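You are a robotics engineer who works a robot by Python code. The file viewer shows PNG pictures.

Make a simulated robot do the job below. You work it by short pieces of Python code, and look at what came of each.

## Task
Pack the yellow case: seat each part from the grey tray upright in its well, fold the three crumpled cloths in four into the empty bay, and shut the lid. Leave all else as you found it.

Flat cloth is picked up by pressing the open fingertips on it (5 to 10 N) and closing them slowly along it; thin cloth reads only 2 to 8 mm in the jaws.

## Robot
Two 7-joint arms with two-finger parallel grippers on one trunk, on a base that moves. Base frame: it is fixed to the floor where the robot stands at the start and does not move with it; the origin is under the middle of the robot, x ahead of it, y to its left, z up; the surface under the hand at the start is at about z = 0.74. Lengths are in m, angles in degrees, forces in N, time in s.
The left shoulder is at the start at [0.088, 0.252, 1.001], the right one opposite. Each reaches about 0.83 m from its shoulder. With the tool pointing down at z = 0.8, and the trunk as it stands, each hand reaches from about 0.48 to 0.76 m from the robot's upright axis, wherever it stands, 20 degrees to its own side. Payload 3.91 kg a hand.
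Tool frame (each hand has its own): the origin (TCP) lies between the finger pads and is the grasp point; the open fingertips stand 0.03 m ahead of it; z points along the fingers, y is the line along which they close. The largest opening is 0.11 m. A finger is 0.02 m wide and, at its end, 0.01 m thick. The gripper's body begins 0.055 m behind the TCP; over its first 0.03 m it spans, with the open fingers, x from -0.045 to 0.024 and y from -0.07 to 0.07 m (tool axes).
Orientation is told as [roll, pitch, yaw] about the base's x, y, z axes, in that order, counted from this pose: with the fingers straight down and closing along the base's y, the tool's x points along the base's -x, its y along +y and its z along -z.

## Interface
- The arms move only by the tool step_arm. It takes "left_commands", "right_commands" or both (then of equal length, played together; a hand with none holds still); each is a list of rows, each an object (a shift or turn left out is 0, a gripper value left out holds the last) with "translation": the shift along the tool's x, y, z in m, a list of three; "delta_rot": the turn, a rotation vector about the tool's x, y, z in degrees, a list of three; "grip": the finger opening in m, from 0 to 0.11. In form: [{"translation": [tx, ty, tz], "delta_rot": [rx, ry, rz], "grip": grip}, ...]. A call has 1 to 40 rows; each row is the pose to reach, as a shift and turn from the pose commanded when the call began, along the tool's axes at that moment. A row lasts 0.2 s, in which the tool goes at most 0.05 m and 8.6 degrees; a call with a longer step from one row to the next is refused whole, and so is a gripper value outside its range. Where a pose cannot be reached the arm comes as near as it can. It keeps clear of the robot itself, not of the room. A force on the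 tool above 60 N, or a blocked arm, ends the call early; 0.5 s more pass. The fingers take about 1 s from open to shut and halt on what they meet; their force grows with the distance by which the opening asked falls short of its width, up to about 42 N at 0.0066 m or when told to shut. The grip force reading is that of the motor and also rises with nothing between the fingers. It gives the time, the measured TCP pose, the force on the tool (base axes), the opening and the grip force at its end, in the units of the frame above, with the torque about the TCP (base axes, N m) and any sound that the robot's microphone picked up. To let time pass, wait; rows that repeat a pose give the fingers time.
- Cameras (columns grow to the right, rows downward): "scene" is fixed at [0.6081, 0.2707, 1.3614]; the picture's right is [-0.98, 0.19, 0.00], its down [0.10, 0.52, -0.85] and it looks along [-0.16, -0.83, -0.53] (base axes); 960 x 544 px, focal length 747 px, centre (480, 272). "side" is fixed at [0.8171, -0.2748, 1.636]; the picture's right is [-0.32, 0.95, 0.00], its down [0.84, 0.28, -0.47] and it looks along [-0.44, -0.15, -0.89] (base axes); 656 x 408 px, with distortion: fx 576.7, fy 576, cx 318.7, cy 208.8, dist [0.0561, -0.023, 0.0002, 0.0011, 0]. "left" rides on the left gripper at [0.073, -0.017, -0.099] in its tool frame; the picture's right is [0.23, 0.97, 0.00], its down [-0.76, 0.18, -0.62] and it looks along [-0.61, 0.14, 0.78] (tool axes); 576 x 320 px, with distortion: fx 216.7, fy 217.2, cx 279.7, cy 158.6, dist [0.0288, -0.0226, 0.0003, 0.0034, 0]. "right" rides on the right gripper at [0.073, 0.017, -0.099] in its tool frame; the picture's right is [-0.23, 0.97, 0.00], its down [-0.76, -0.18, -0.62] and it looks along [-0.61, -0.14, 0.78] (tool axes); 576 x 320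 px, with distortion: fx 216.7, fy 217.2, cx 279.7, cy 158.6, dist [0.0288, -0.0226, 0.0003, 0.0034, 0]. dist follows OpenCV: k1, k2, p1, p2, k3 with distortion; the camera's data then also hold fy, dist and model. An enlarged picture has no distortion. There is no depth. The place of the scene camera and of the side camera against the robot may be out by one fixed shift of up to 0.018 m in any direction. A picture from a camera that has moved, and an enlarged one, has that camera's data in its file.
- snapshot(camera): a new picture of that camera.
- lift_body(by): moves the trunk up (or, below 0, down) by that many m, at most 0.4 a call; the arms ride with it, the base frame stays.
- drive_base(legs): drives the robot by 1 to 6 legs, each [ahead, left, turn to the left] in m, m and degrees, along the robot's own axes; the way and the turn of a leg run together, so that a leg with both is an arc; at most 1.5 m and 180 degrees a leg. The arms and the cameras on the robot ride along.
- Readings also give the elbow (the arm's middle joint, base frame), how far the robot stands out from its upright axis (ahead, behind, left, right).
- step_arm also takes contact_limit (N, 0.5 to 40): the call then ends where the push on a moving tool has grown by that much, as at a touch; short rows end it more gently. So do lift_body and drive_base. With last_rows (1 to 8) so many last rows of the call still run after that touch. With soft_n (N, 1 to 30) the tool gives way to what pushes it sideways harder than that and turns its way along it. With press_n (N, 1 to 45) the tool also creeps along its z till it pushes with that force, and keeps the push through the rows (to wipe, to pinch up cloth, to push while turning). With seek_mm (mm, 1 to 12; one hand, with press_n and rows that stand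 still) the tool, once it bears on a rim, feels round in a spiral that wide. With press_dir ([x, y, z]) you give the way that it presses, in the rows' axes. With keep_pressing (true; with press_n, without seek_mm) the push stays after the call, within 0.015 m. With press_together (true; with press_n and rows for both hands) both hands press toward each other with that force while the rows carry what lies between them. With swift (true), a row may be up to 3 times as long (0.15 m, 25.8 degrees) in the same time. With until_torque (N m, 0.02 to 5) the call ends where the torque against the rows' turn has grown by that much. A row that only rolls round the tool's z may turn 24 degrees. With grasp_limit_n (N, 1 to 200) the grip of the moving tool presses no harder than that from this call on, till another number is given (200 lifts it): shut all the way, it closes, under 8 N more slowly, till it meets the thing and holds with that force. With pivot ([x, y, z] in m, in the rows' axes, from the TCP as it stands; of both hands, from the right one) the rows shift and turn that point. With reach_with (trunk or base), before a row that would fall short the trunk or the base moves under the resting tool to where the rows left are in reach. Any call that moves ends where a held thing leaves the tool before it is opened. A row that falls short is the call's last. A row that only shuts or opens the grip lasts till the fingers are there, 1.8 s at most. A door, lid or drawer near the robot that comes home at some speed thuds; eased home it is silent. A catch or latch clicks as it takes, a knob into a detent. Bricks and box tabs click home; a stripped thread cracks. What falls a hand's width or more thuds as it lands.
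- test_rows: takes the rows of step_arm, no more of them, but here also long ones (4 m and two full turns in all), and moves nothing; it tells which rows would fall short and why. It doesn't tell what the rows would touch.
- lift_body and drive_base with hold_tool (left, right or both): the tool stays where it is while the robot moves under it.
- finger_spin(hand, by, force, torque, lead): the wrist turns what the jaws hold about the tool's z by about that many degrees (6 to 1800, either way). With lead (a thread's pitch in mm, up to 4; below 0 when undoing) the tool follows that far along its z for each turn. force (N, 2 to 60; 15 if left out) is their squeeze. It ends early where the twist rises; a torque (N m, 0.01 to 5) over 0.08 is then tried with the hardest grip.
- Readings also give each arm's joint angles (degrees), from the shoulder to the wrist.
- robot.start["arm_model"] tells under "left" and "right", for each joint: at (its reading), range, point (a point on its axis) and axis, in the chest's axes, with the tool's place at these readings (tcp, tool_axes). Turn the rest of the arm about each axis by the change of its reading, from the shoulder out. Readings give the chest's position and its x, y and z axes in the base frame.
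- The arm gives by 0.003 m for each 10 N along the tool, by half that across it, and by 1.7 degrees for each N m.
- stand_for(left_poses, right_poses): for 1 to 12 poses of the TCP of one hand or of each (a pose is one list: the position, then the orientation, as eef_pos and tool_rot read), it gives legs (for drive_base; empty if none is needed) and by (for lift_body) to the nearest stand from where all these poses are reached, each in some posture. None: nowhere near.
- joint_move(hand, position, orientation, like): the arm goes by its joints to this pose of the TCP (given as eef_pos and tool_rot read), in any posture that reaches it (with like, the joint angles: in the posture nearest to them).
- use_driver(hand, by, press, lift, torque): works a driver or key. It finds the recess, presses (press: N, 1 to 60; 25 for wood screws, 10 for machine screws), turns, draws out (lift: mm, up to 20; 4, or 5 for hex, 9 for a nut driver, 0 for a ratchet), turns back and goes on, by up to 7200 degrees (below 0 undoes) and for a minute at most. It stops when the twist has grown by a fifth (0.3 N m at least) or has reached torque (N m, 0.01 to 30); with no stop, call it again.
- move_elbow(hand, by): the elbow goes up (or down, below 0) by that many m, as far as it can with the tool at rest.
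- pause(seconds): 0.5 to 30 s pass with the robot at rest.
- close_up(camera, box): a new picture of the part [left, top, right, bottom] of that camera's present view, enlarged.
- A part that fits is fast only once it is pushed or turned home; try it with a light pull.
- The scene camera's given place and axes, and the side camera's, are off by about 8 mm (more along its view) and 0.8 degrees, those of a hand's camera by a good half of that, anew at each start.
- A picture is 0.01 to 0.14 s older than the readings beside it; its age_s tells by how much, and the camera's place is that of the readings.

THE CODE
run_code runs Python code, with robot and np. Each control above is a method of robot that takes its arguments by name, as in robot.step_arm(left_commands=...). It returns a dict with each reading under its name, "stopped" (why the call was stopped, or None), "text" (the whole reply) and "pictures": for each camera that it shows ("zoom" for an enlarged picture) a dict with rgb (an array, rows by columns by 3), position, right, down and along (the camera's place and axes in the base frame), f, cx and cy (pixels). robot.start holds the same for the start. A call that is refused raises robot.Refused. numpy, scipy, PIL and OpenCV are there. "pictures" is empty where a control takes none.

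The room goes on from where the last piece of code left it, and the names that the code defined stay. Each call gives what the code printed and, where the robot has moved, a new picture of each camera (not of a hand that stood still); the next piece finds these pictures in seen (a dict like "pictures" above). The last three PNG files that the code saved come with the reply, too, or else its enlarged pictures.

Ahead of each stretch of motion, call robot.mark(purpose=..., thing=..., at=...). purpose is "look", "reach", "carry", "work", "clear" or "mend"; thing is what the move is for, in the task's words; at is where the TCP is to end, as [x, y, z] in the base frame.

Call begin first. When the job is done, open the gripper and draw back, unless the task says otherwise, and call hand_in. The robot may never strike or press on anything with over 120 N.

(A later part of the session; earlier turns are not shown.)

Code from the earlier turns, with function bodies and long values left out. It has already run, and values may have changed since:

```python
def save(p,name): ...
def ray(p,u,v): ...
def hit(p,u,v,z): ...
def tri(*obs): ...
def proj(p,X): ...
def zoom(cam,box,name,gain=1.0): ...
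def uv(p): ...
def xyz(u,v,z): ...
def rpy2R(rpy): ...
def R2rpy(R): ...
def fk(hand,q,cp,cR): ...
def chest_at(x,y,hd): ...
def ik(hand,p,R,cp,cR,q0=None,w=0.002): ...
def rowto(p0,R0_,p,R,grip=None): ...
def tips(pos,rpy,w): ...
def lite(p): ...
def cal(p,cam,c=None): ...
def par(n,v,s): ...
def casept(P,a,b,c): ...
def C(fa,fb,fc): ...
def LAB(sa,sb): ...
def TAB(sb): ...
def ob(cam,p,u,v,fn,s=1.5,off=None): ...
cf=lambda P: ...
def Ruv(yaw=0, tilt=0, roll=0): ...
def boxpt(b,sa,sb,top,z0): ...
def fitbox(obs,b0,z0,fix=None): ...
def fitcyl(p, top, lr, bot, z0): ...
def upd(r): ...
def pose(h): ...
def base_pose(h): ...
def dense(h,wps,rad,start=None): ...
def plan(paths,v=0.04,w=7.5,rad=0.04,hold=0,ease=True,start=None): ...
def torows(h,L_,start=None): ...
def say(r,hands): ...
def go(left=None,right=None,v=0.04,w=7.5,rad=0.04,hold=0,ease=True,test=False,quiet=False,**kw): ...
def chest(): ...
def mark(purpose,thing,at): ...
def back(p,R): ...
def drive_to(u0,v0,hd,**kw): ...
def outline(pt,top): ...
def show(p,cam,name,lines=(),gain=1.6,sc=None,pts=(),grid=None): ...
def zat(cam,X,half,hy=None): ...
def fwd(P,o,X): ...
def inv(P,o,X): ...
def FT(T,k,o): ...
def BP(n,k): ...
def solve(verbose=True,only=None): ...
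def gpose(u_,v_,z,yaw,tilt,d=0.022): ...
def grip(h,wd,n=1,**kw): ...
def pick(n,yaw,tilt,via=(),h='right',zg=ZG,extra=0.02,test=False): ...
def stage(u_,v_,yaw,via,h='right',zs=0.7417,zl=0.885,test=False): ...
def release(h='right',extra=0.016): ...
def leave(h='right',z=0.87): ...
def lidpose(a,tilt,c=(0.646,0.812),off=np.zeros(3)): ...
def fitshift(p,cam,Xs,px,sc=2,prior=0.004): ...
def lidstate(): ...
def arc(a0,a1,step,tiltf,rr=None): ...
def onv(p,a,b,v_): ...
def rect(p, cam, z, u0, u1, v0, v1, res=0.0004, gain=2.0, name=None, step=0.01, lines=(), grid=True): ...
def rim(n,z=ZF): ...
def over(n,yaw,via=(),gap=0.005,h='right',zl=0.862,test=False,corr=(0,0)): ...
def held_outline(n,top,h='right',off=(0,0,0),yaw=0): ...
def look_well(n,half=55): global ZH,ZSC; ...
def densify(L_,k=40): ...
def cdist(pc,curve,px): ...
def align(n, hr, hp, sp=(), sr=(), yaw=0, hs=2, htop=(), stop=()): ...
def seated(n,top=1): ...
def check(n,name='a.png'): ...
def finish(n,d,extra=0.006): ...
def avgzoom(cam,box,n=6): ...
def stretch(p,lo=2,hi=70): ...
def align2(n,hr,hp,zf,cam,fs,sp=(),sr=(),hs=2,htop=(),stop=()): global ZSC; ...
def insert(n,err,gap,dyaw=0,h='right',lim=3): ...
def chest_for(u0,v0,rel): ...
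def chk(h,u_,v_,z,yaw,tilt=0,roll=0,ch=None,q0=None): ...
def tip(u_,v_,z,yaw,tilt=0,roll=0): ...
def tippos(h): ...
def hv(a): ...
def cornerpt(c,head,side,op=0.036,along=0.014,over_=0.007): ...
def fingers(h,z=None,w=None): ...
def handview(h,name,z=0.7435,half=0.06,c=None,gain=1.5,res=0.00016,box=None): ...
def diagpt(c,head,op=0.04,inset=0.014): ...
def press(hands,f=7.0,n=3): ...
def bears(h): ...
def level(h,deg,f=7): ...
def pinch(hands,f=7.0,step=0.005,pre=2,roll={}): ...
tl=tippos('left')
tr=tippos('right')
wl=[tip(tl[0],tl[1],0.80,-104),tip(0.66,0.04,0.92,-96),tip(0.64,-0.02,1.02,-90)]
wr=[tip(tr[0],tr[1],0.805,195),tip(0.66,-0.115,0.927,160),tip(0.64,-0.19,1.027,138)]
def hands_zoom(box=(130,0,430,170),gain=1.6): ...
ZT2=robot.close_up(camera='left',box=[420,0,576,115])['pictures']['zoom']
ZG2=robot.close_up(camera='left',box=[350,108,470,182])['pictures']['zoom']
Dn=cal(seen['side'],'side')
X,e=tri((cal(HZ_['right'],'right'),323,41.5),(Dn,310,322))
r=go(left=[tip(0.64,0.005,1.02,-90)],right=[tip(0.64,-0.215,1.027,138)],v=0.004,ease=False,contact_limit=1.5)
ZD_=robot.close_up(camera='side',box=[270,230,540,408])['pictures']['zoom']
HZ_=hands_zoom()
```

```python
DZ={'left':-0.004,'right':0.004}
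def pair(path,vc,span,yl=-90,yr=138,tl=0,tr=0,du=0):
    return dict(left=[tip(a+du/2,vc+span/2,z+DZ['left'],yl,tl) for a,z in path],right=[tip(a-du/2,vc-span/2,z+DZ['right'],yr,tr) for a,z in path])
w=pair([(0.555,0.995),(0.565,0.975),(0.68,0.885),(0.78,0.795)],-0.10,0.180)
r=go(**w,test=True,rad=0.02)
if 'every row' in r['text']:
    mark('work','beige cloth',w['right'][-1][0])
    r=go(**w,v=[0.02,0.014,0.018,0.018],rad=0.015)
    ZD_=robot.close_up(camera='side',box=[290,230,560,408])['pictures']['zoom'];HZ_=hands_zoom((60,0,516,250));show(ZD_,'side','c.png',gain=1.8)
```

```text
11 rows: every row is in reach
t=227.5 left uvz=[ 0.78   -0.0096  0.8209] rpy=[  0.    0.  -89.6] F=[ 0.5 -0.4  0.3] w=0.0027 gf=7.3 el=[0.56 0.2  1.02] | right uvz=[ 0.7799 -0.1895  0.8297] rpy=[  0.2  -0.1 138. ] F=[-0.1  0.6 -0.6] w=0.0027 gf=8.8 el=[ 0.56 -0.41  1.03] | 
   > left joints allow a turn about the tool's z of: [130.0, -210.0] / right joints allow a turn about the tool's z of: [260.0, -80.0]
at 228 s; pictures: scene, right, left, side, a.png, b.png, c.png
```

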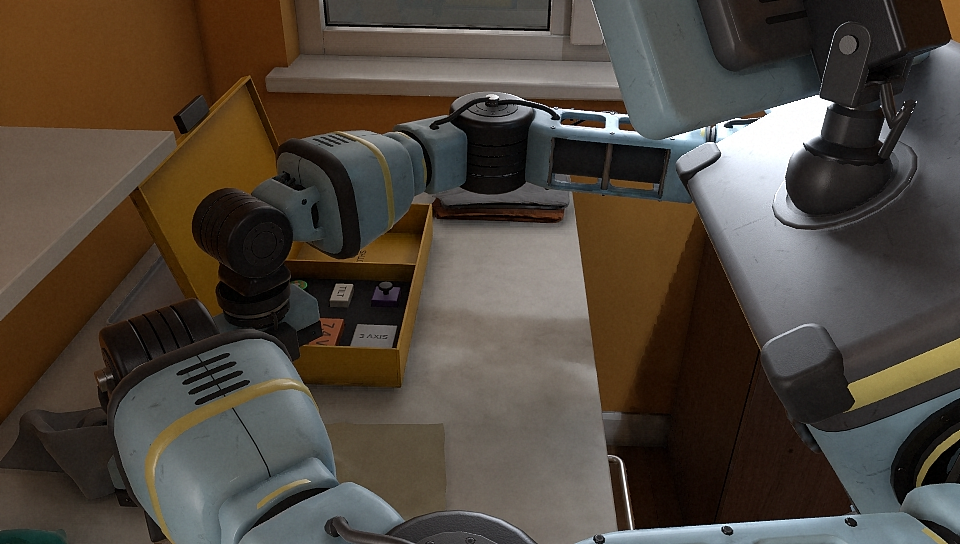

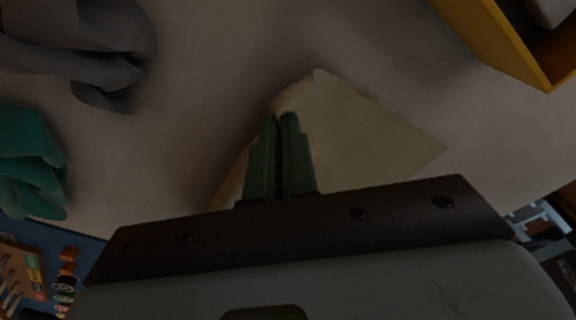

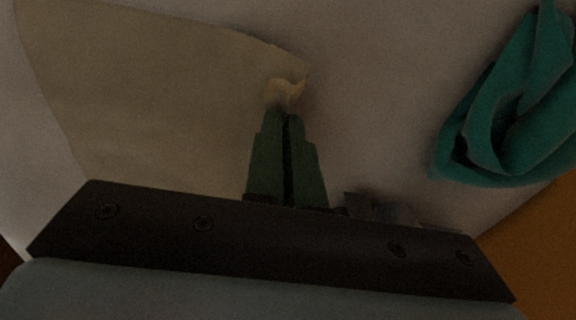

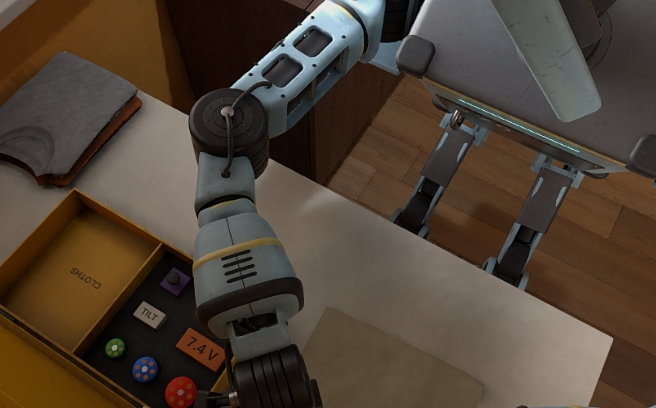

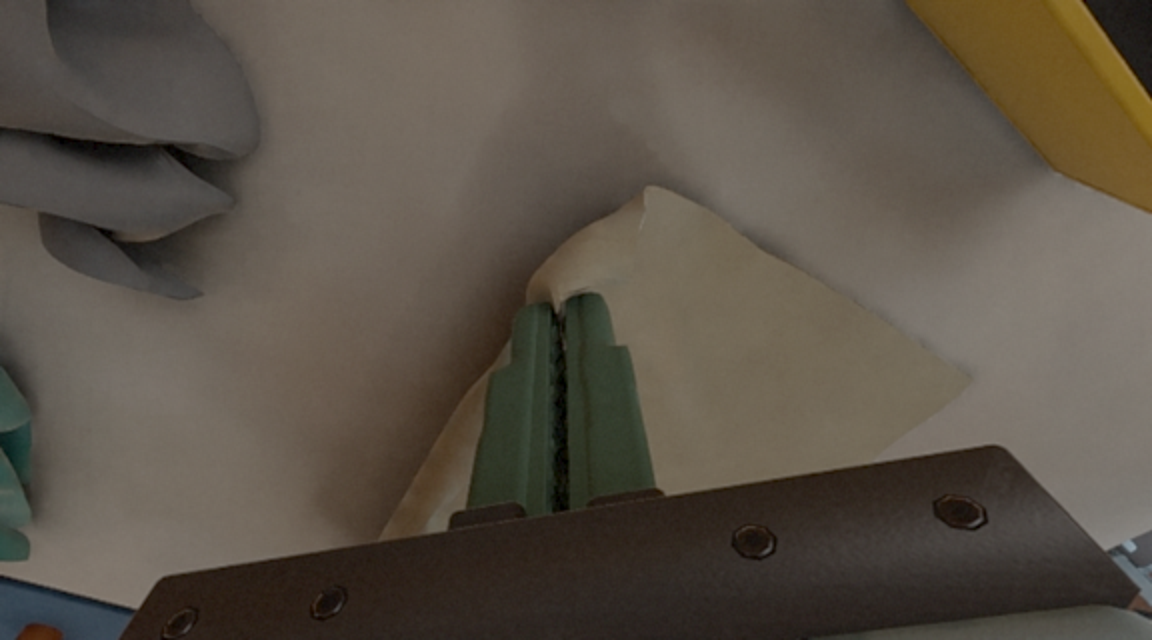

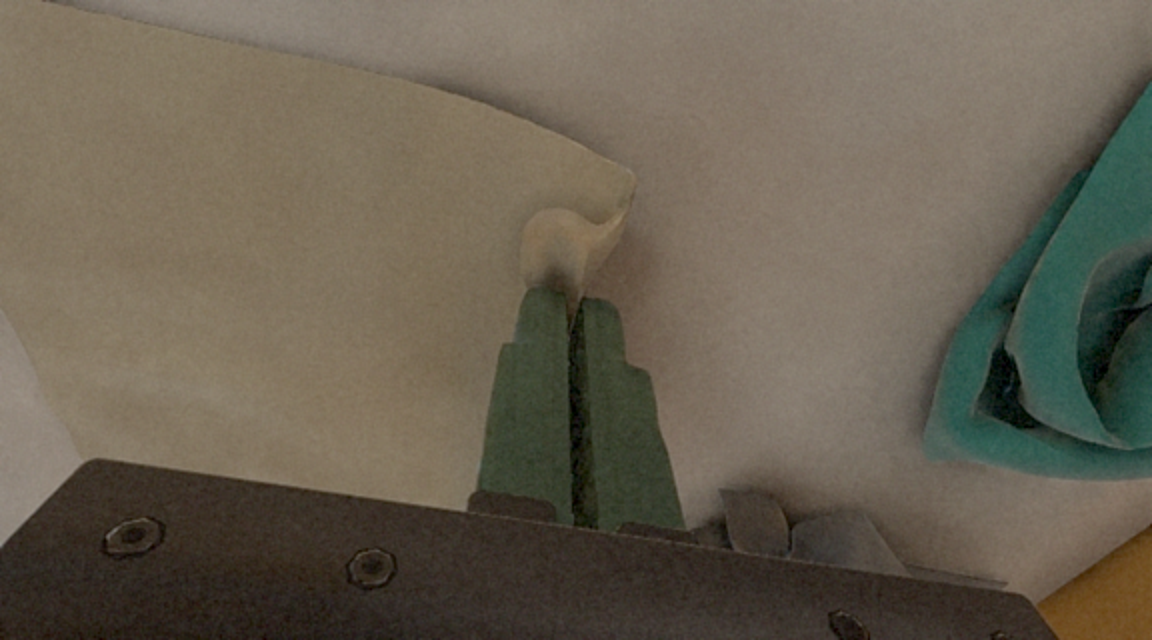

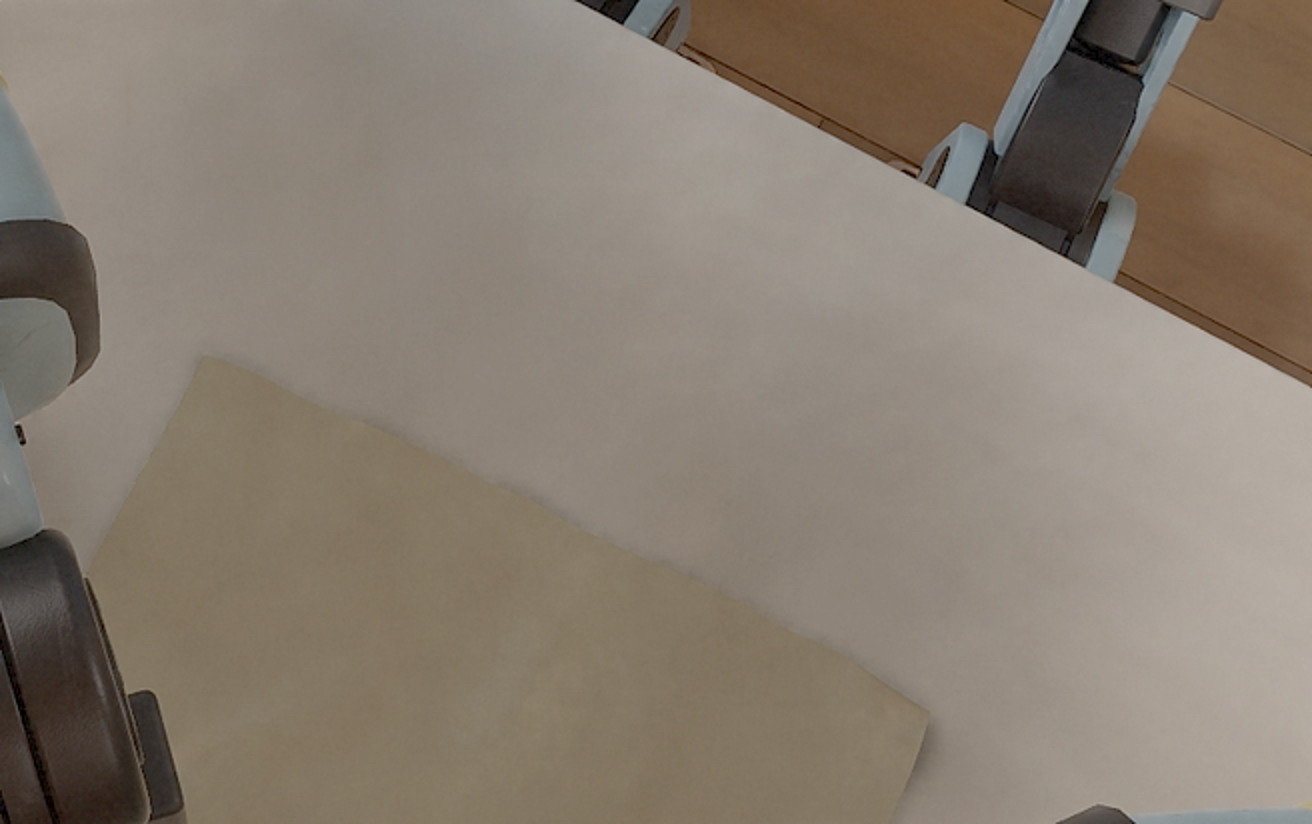

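```python
zd=cal(ZD_,'side');cC=uv(hit(zd,202/2,354/2,0.7432));cD=uv(hit(zd,929/2,712/2,0.7445));print(cC,cD,np.linalg.norm(cC-cD),uv(hit(zd,90/2,570/2,0.7432)),uv(hit(zd,895/2,820/2,0.7445)))
ZT3=robot.close_up(camera='left',box=[410,0,576,200])['pictures']['zoom'];show(ZT3,'left','a.png',gain=1.9)
ZG3=robot.close_up(camera='right',box=[0,0,200,230])['pictures']['zoom'];show(ZG3,'right','b.png',gain=1.9)
```

```text
[ 0.6038 -0.2391  0.7432] [0.5847 0.0202 0.7445] 0.26000076434141856 [ 0.6858 -0.2323  0.7432] [0.6207 0.0247 0.7445]
at 228 s; pictures: a.png, b.png
```

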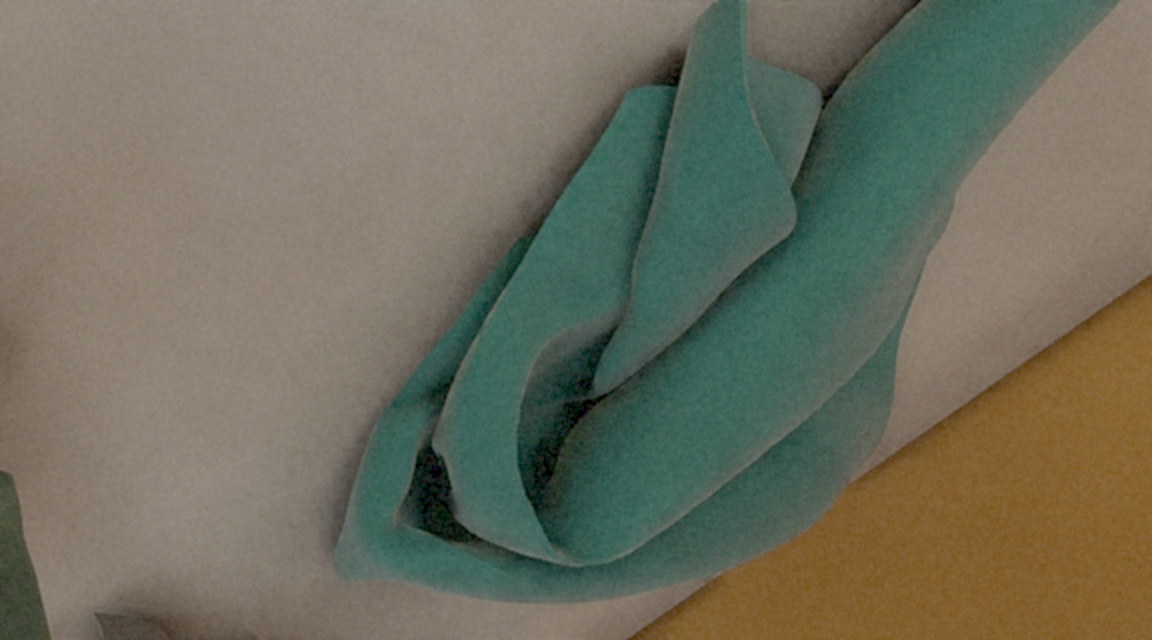

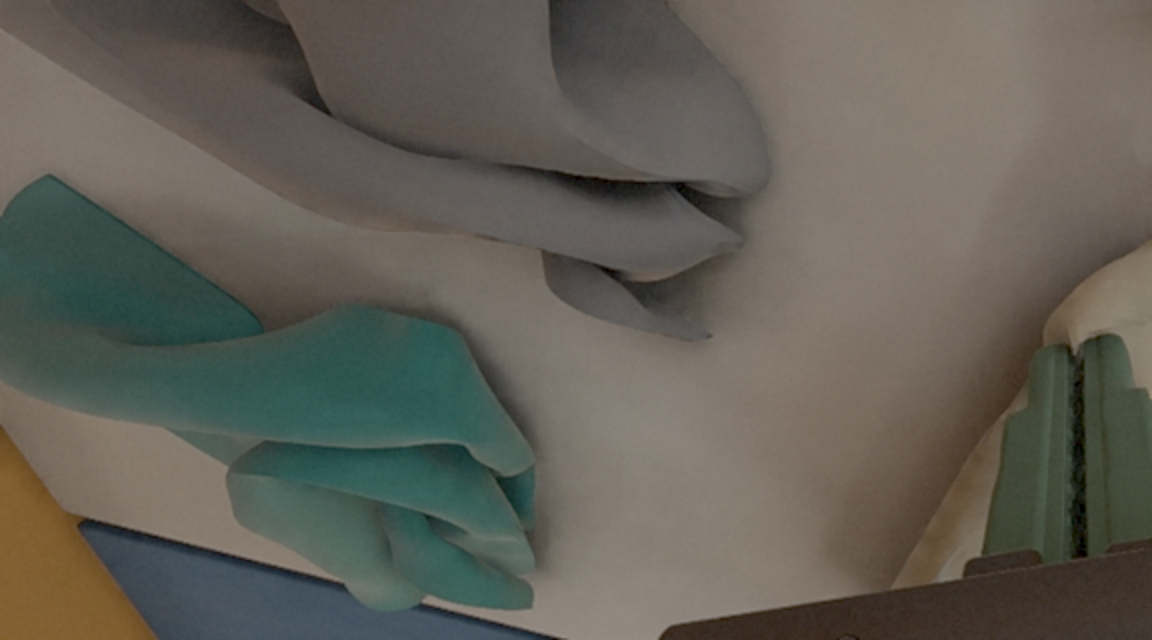

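```python
def pair2(path,gl,gr,n,yl,yr,tl=0,tr=0):
    # path: (distance along n from the final grips, true tip height)
    return dict(left=[tip(*(gl+n*a),z+DZ['left'],yl,tl) for a,z in path],right=[tip(*(gr+n*a),z+DZ['right'],yr,tr) for a,z in path])
n_=hv(4.2);e_=hv(94.2);gl=cD[:2]+n_*0.033-e_*0.028;gr=gl-e_*0.180
w=pair2([(0.11,0.826),(0.055,0.812),(0.006,0.768)],gl,gr,n_,-86,142)
mark('work','beige cloth',w['right'][-1][0])
r=go(**w,v=0.016,rad=0.03)
HR=handview('right','a.png',half=0.07);HL=handview('left','b.png',half=0.07)
ZD_=robot.close_up(camera='side',box=[290,230,560,408])['pictures']['zoom'];show(ZD_,'side','c.png',gain=1.8)
```

```text
t=230.6 left uvz=[ 0.6263 -0.0039  0.7935] rpy=[ -0.1   0.  -86.2] F=[ 0.3 -0.   0.3] w=0.0027 gf=7.3 el=[0.53 0.29 1.01] | right uvz=[ 0.6385 -0.1851  0.8012] rpy=[ -0.1   0.1 142. ] F=[ 0.1  0.1 -0.4] w=0.0027 gf=9.3 el=[ 0.54 -0.48  1.03] | 
   > left joints allow a turn about the tool's z of: [160.0, -180.0] / right joints allow a turn about the tool's z of: [240.0, -100.0]
at 231 s; pictures: scene, right, left, side, a.png, b.png, c.png
```

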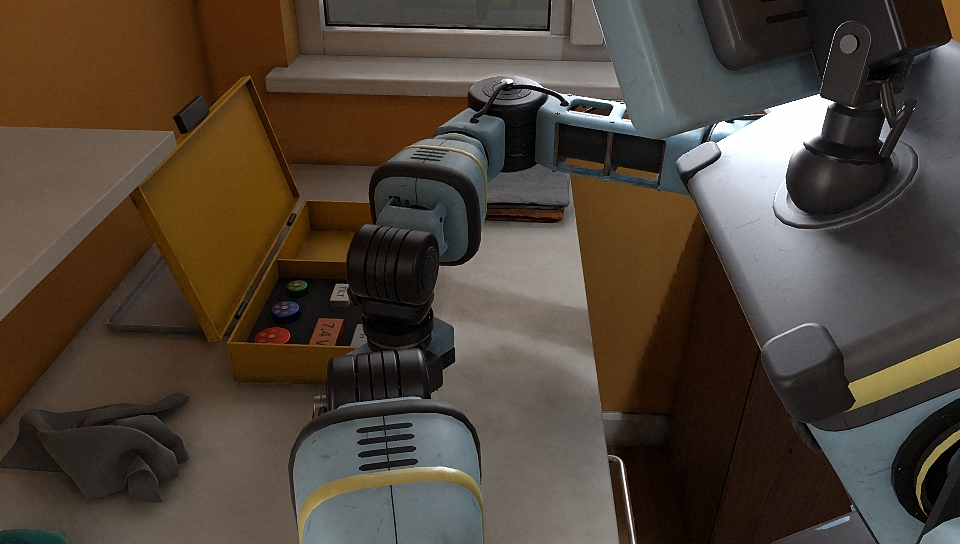

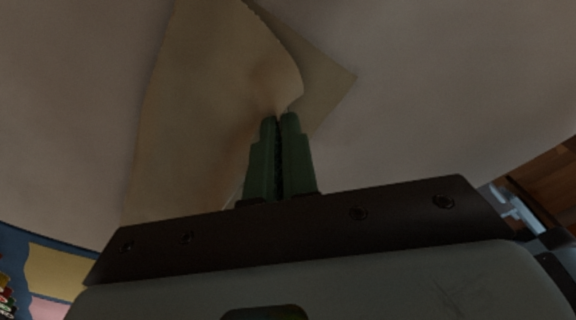

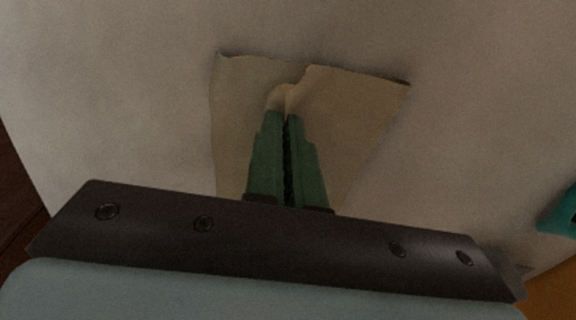

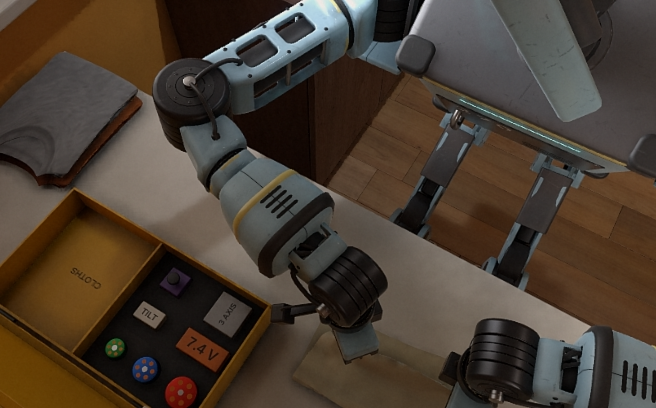

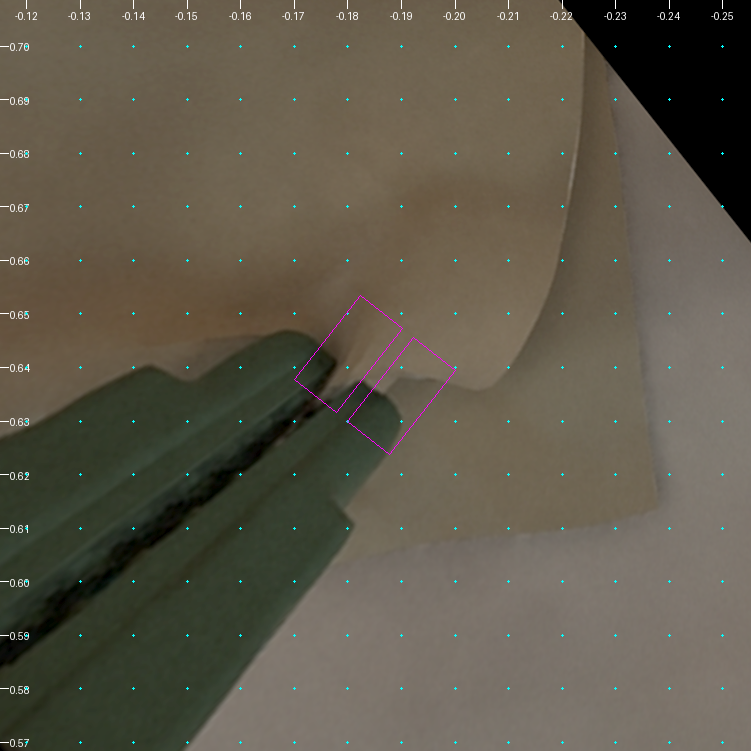

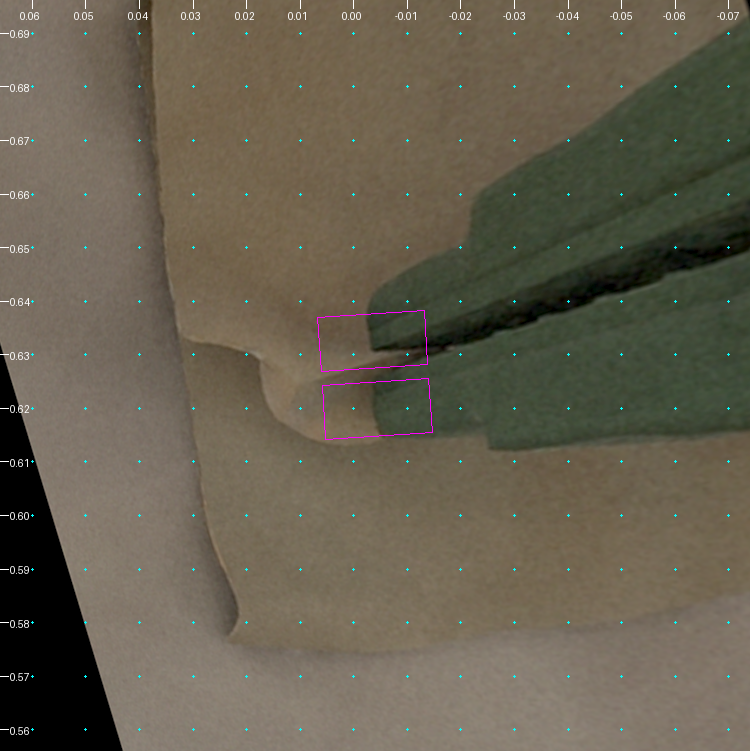

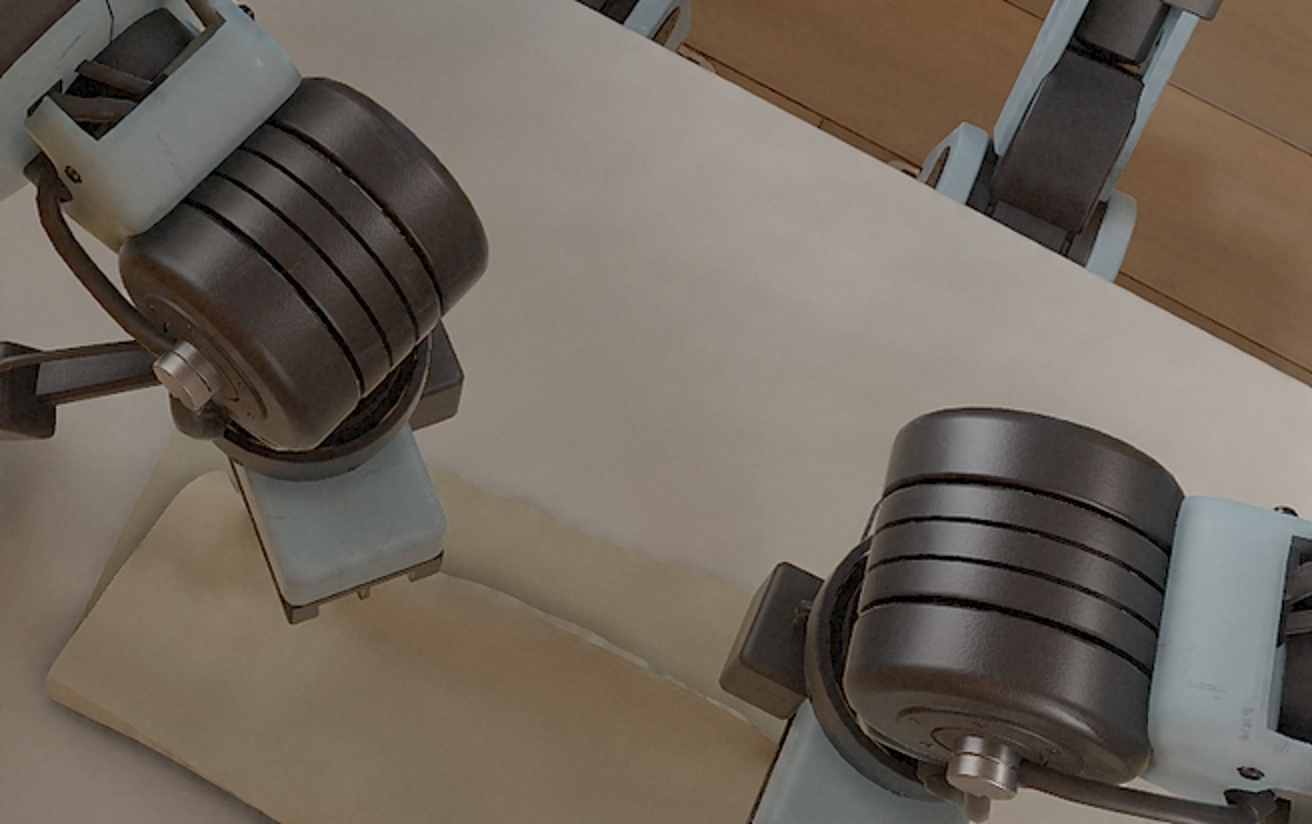

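```python
zd=cal(ZD_,'side');f1=uv(hit(zd,47/2,692/2,0.747));f2=uv(hit(zd,270/2,820/2,0.747));print('fold',f1,f2,(f1[:2]-cC[:2])@n_,(f2[:2]-cC[:2])@n_)
tl=tippos('left');tr=tippos('right')
gl=tl[:2]+[-0.013,-0.005];gr=tr[:2]+[-0.001,-0.005]
w=pair2([(0.0,0.751)],gl,gr,n_,-86,142)
r=go(**w,v=0.01,ease=False)
mark('clear','beige cloth',tip(*gr,0.83,142)[0])
r=upd(robot.step_arm(left_commands=[{'grip':0.04}],right_commands=[{'grip':0.04}]))
HR=handview('right','a.png',half=0.07);HL=handview('left','b.png',half=0.07)
```

```text
fold [ 0.7267 -0.2226  0.747 ] [ 0.7233 -0.142   0.747 ] 0.12382527497245424 0.12630145138559495
t=232.3 left uvz=[ 0.613  -0.0094  0.7765] rpy=[  0.2  -0.1 -85.9] F=[ 0.4 -0.6  0.6] w=0.0027 gf=6.3 el=[0.53 0.29 1.  ] | right uvz=[ 0.6374 -0.1897  0.7853] rpy=[ -0.1   0.  142. ] F=[-0.3  0.3  1.1] w=0.0027 gf=7.8 el=[ 0.54 -0.48  1.02] | 
   > left joints allow a turn about the tool's z of: [160.0, -180.0] / right joints allow a turn about the tool's z of: [230.0, -100.0]
at 233 s; pictures: scene, right, left, side, a.png, b.png
```

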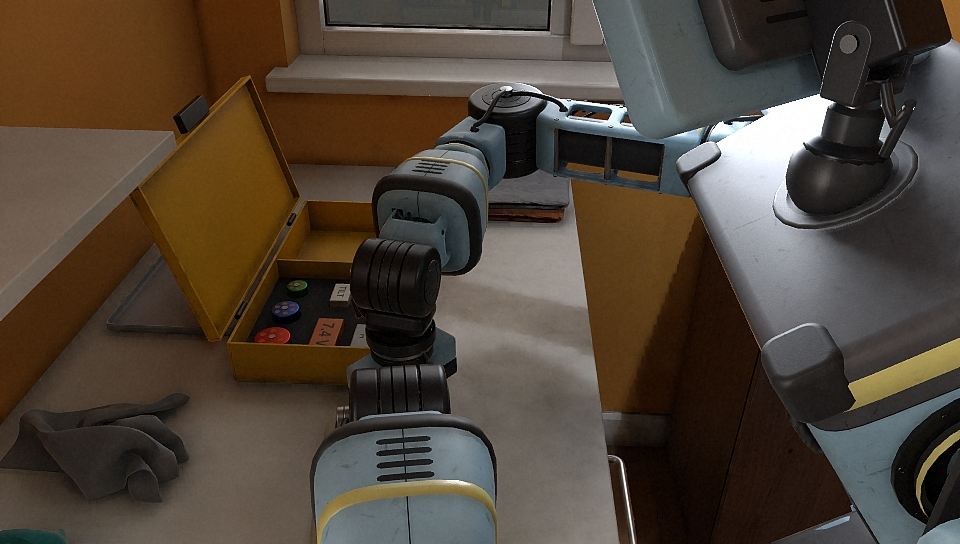

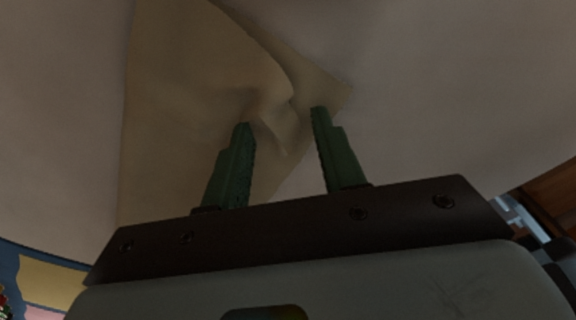

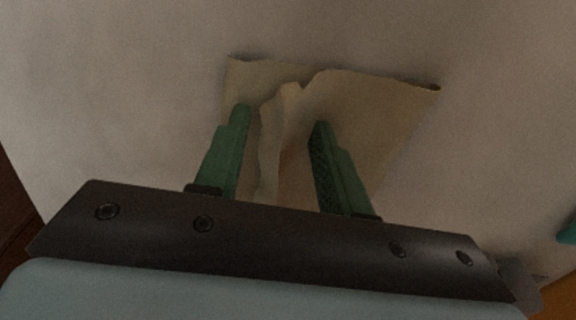

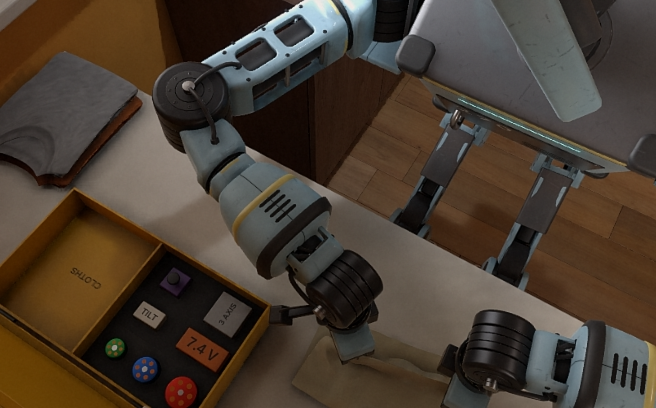

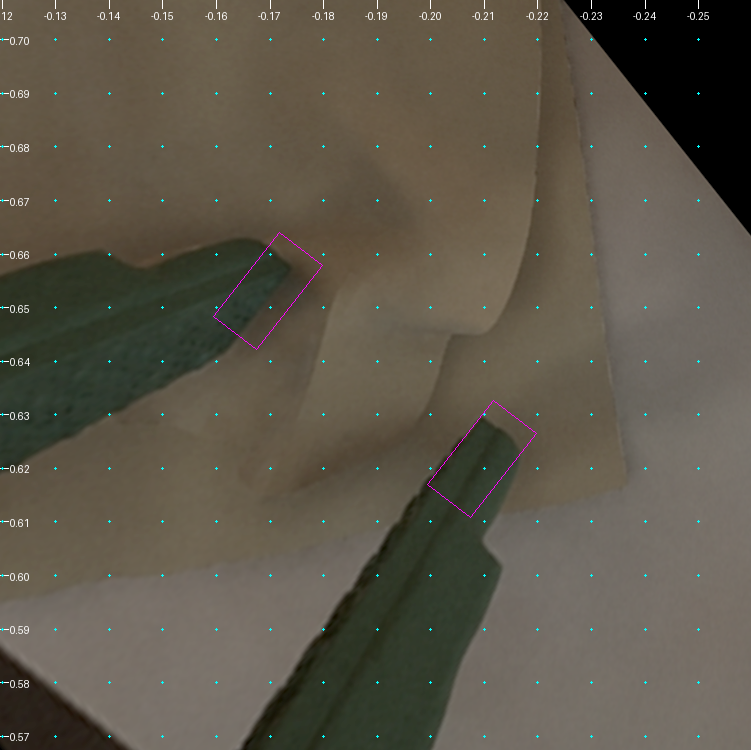

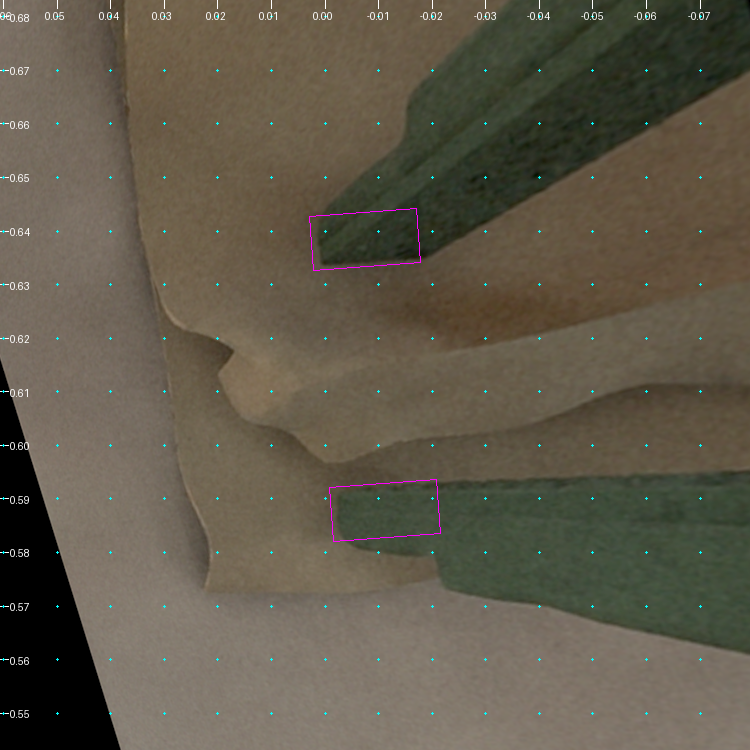

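```python
tl=tippos('left');tr=tippos('right')
r=go(left=[tip(tl[0],tl[1],tl[2]+0.035,-86)],right=[tip(tr[0],tr[1],tr[2]+0.035,142)],v=0.02,ease=False)
HZ_=hands_zoom((190,30,390,141),1.7)
ZD_=robot.close_up(camera='side',box=[285,300,475,408])['pictures']['zoom'];show(ZD_,'side','c.png',gain=1.8)
```

```text
t=233.9 left uvz=[ 0.613  -0.0095  0.8122] rpy=[  0.3  -0.1 -85.9] F=[0.2 0.6 0.5] w=0.0407 gf=0.0 el=[0.53 0.29 1.01] | right uvz=[ 0.637  -0.1904  0.8197] rpy=[ -0.1   0.1 141.8] F=[-0.   0.2 -0.5] w=0.0407 gf=0.0 el=[ 0.54 -0.48  1.03] | 
   > left joints allow a turn about the tool's z of: [160.0, -180.0] / right joints allow a turn about the tool's z of: [240.0, -100.0]
at 234 s; pictures: scene, right, left, side, a.png, b.png, c.png
```

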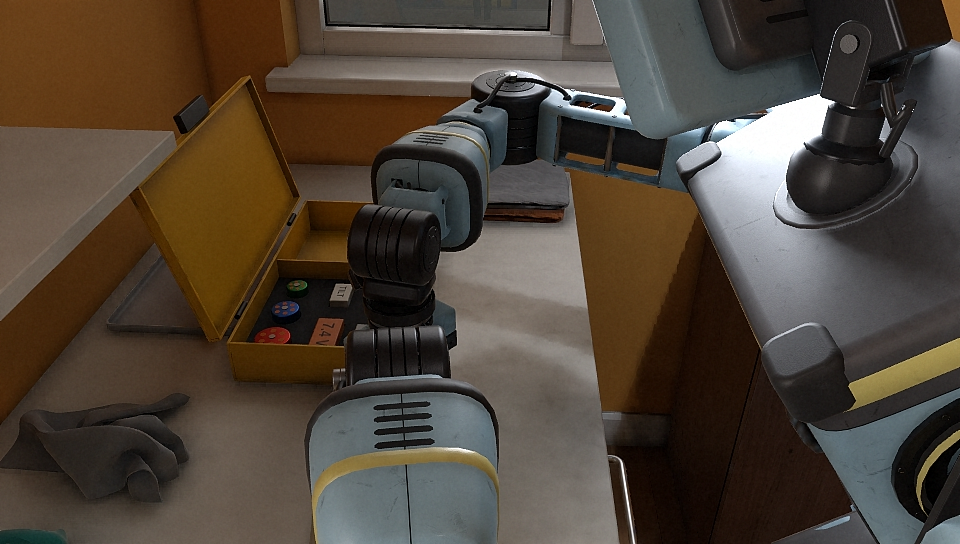

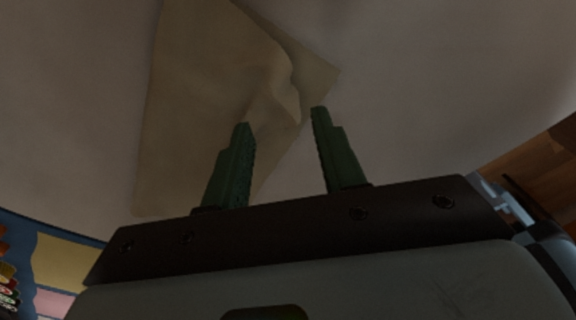

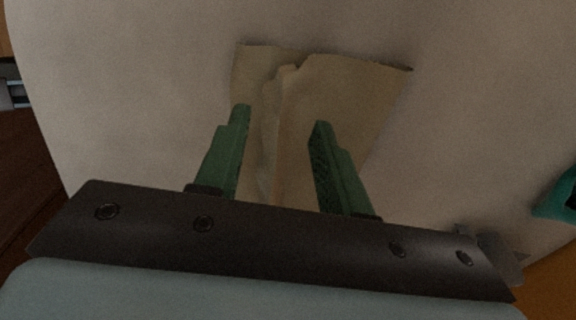

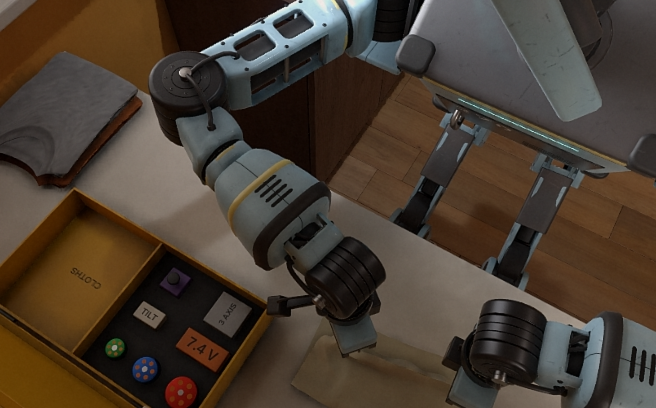

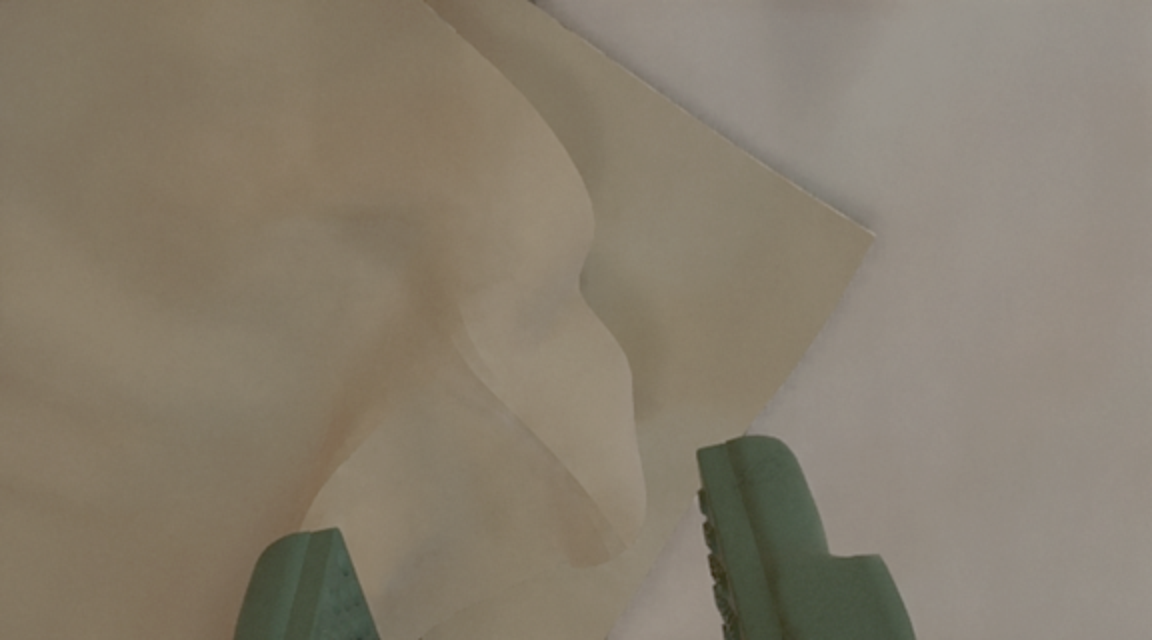

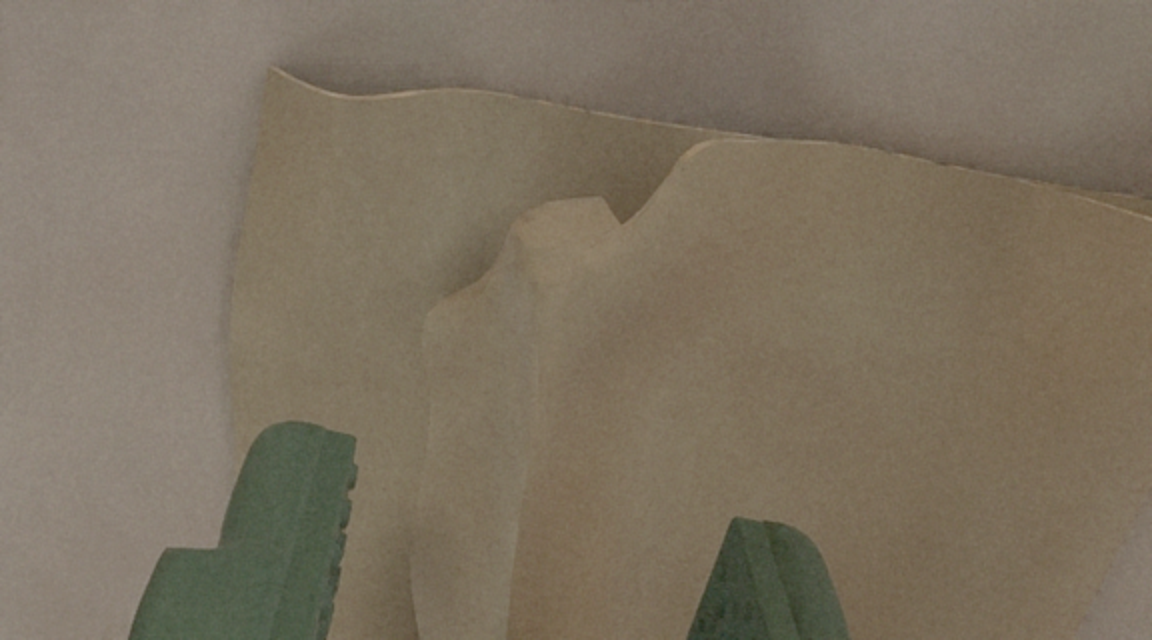

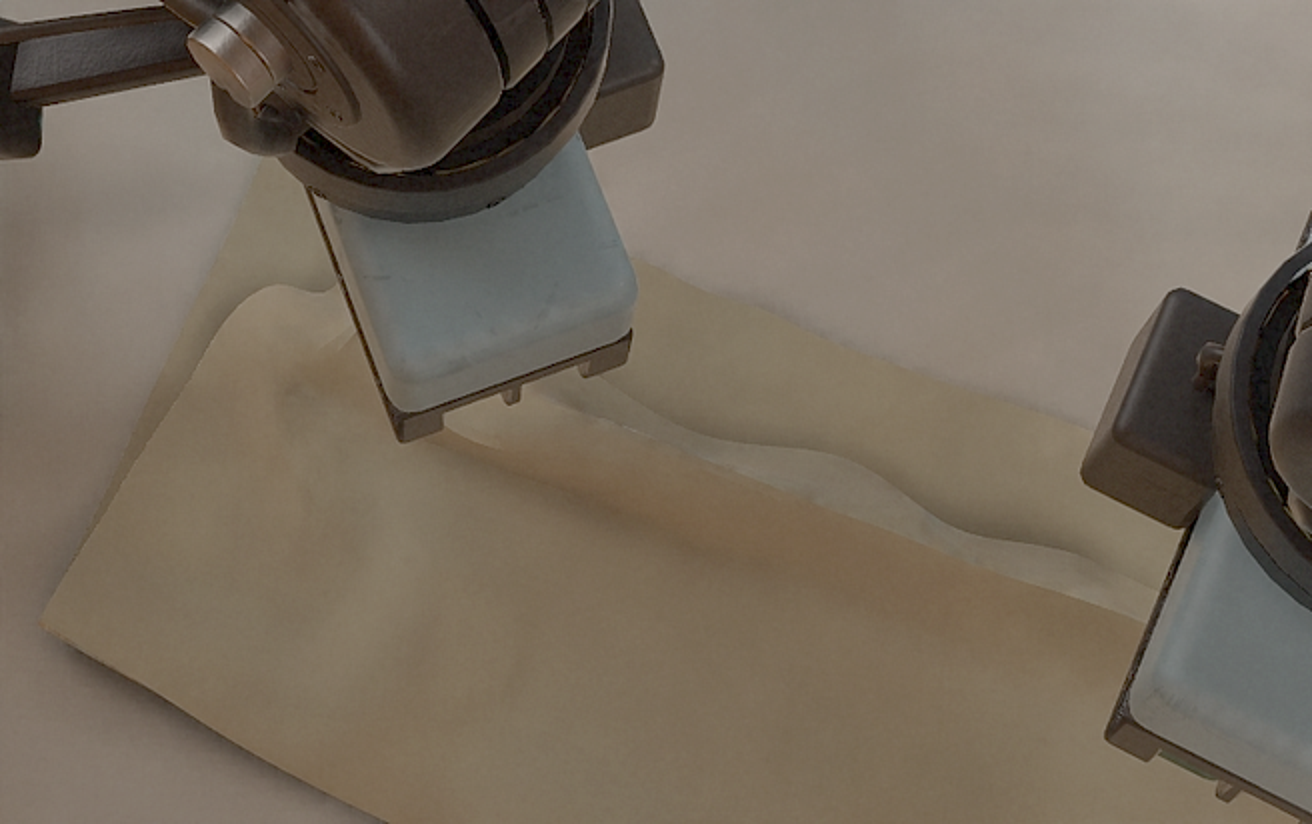

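```python
HZ0=HZ_;tr=tippos('right')
oL=np.array([0.603,-0.002]);dL=hv(-35);cL=oL+dL*0.020
mark('mend','beige cloth',tip(*cL,0.745,-125)[0])
r=go(left=[tip(*cL,0.772,-125)+(0.030,)],right=[tip(tr[0]-0.055,tr[1]-0.02,0.79,142)+(0.030,)],v=0.02)
HL=handview('left','b.png',half=0.06)
ZR_=robot.close_up(camera='right',box=[170,0,370,111])['pictures']['zoom'];show(ZR_,'right','a.png',gain=1.7)
ZD_=robot.close_up(camera='side',box=[285,295,400,367])['pictures']['zoom'];show(ZD_,'side','c.png',gain=1.8)
```

```text
t=235.6 left uvz=[ 0.6201 -0.0129  0.802 ] rpy=[  -0.4    0.  -125.1] F=[ 0.2 -0.1  0.3] w=0.0304 gf=0.1 el=[0.53 0.28 1.01] | right uvz=[ 0.5825 -0.2102  0.82  ] rpy=[  0.4   0.1 142.4] F=[ 0.1  0.1 -0.5] w=0.0304 gf=0.1 el=[ 0.53 -0.51  1.04] | 
   > left joints allow a turn about the tool's z of: [120.0, -220.0] / right joints allow a turn about the tool's z of: [230.0, -110.0]
at 236 s; pictures: scene, right, left, side, b.png, a.png, c.png
```

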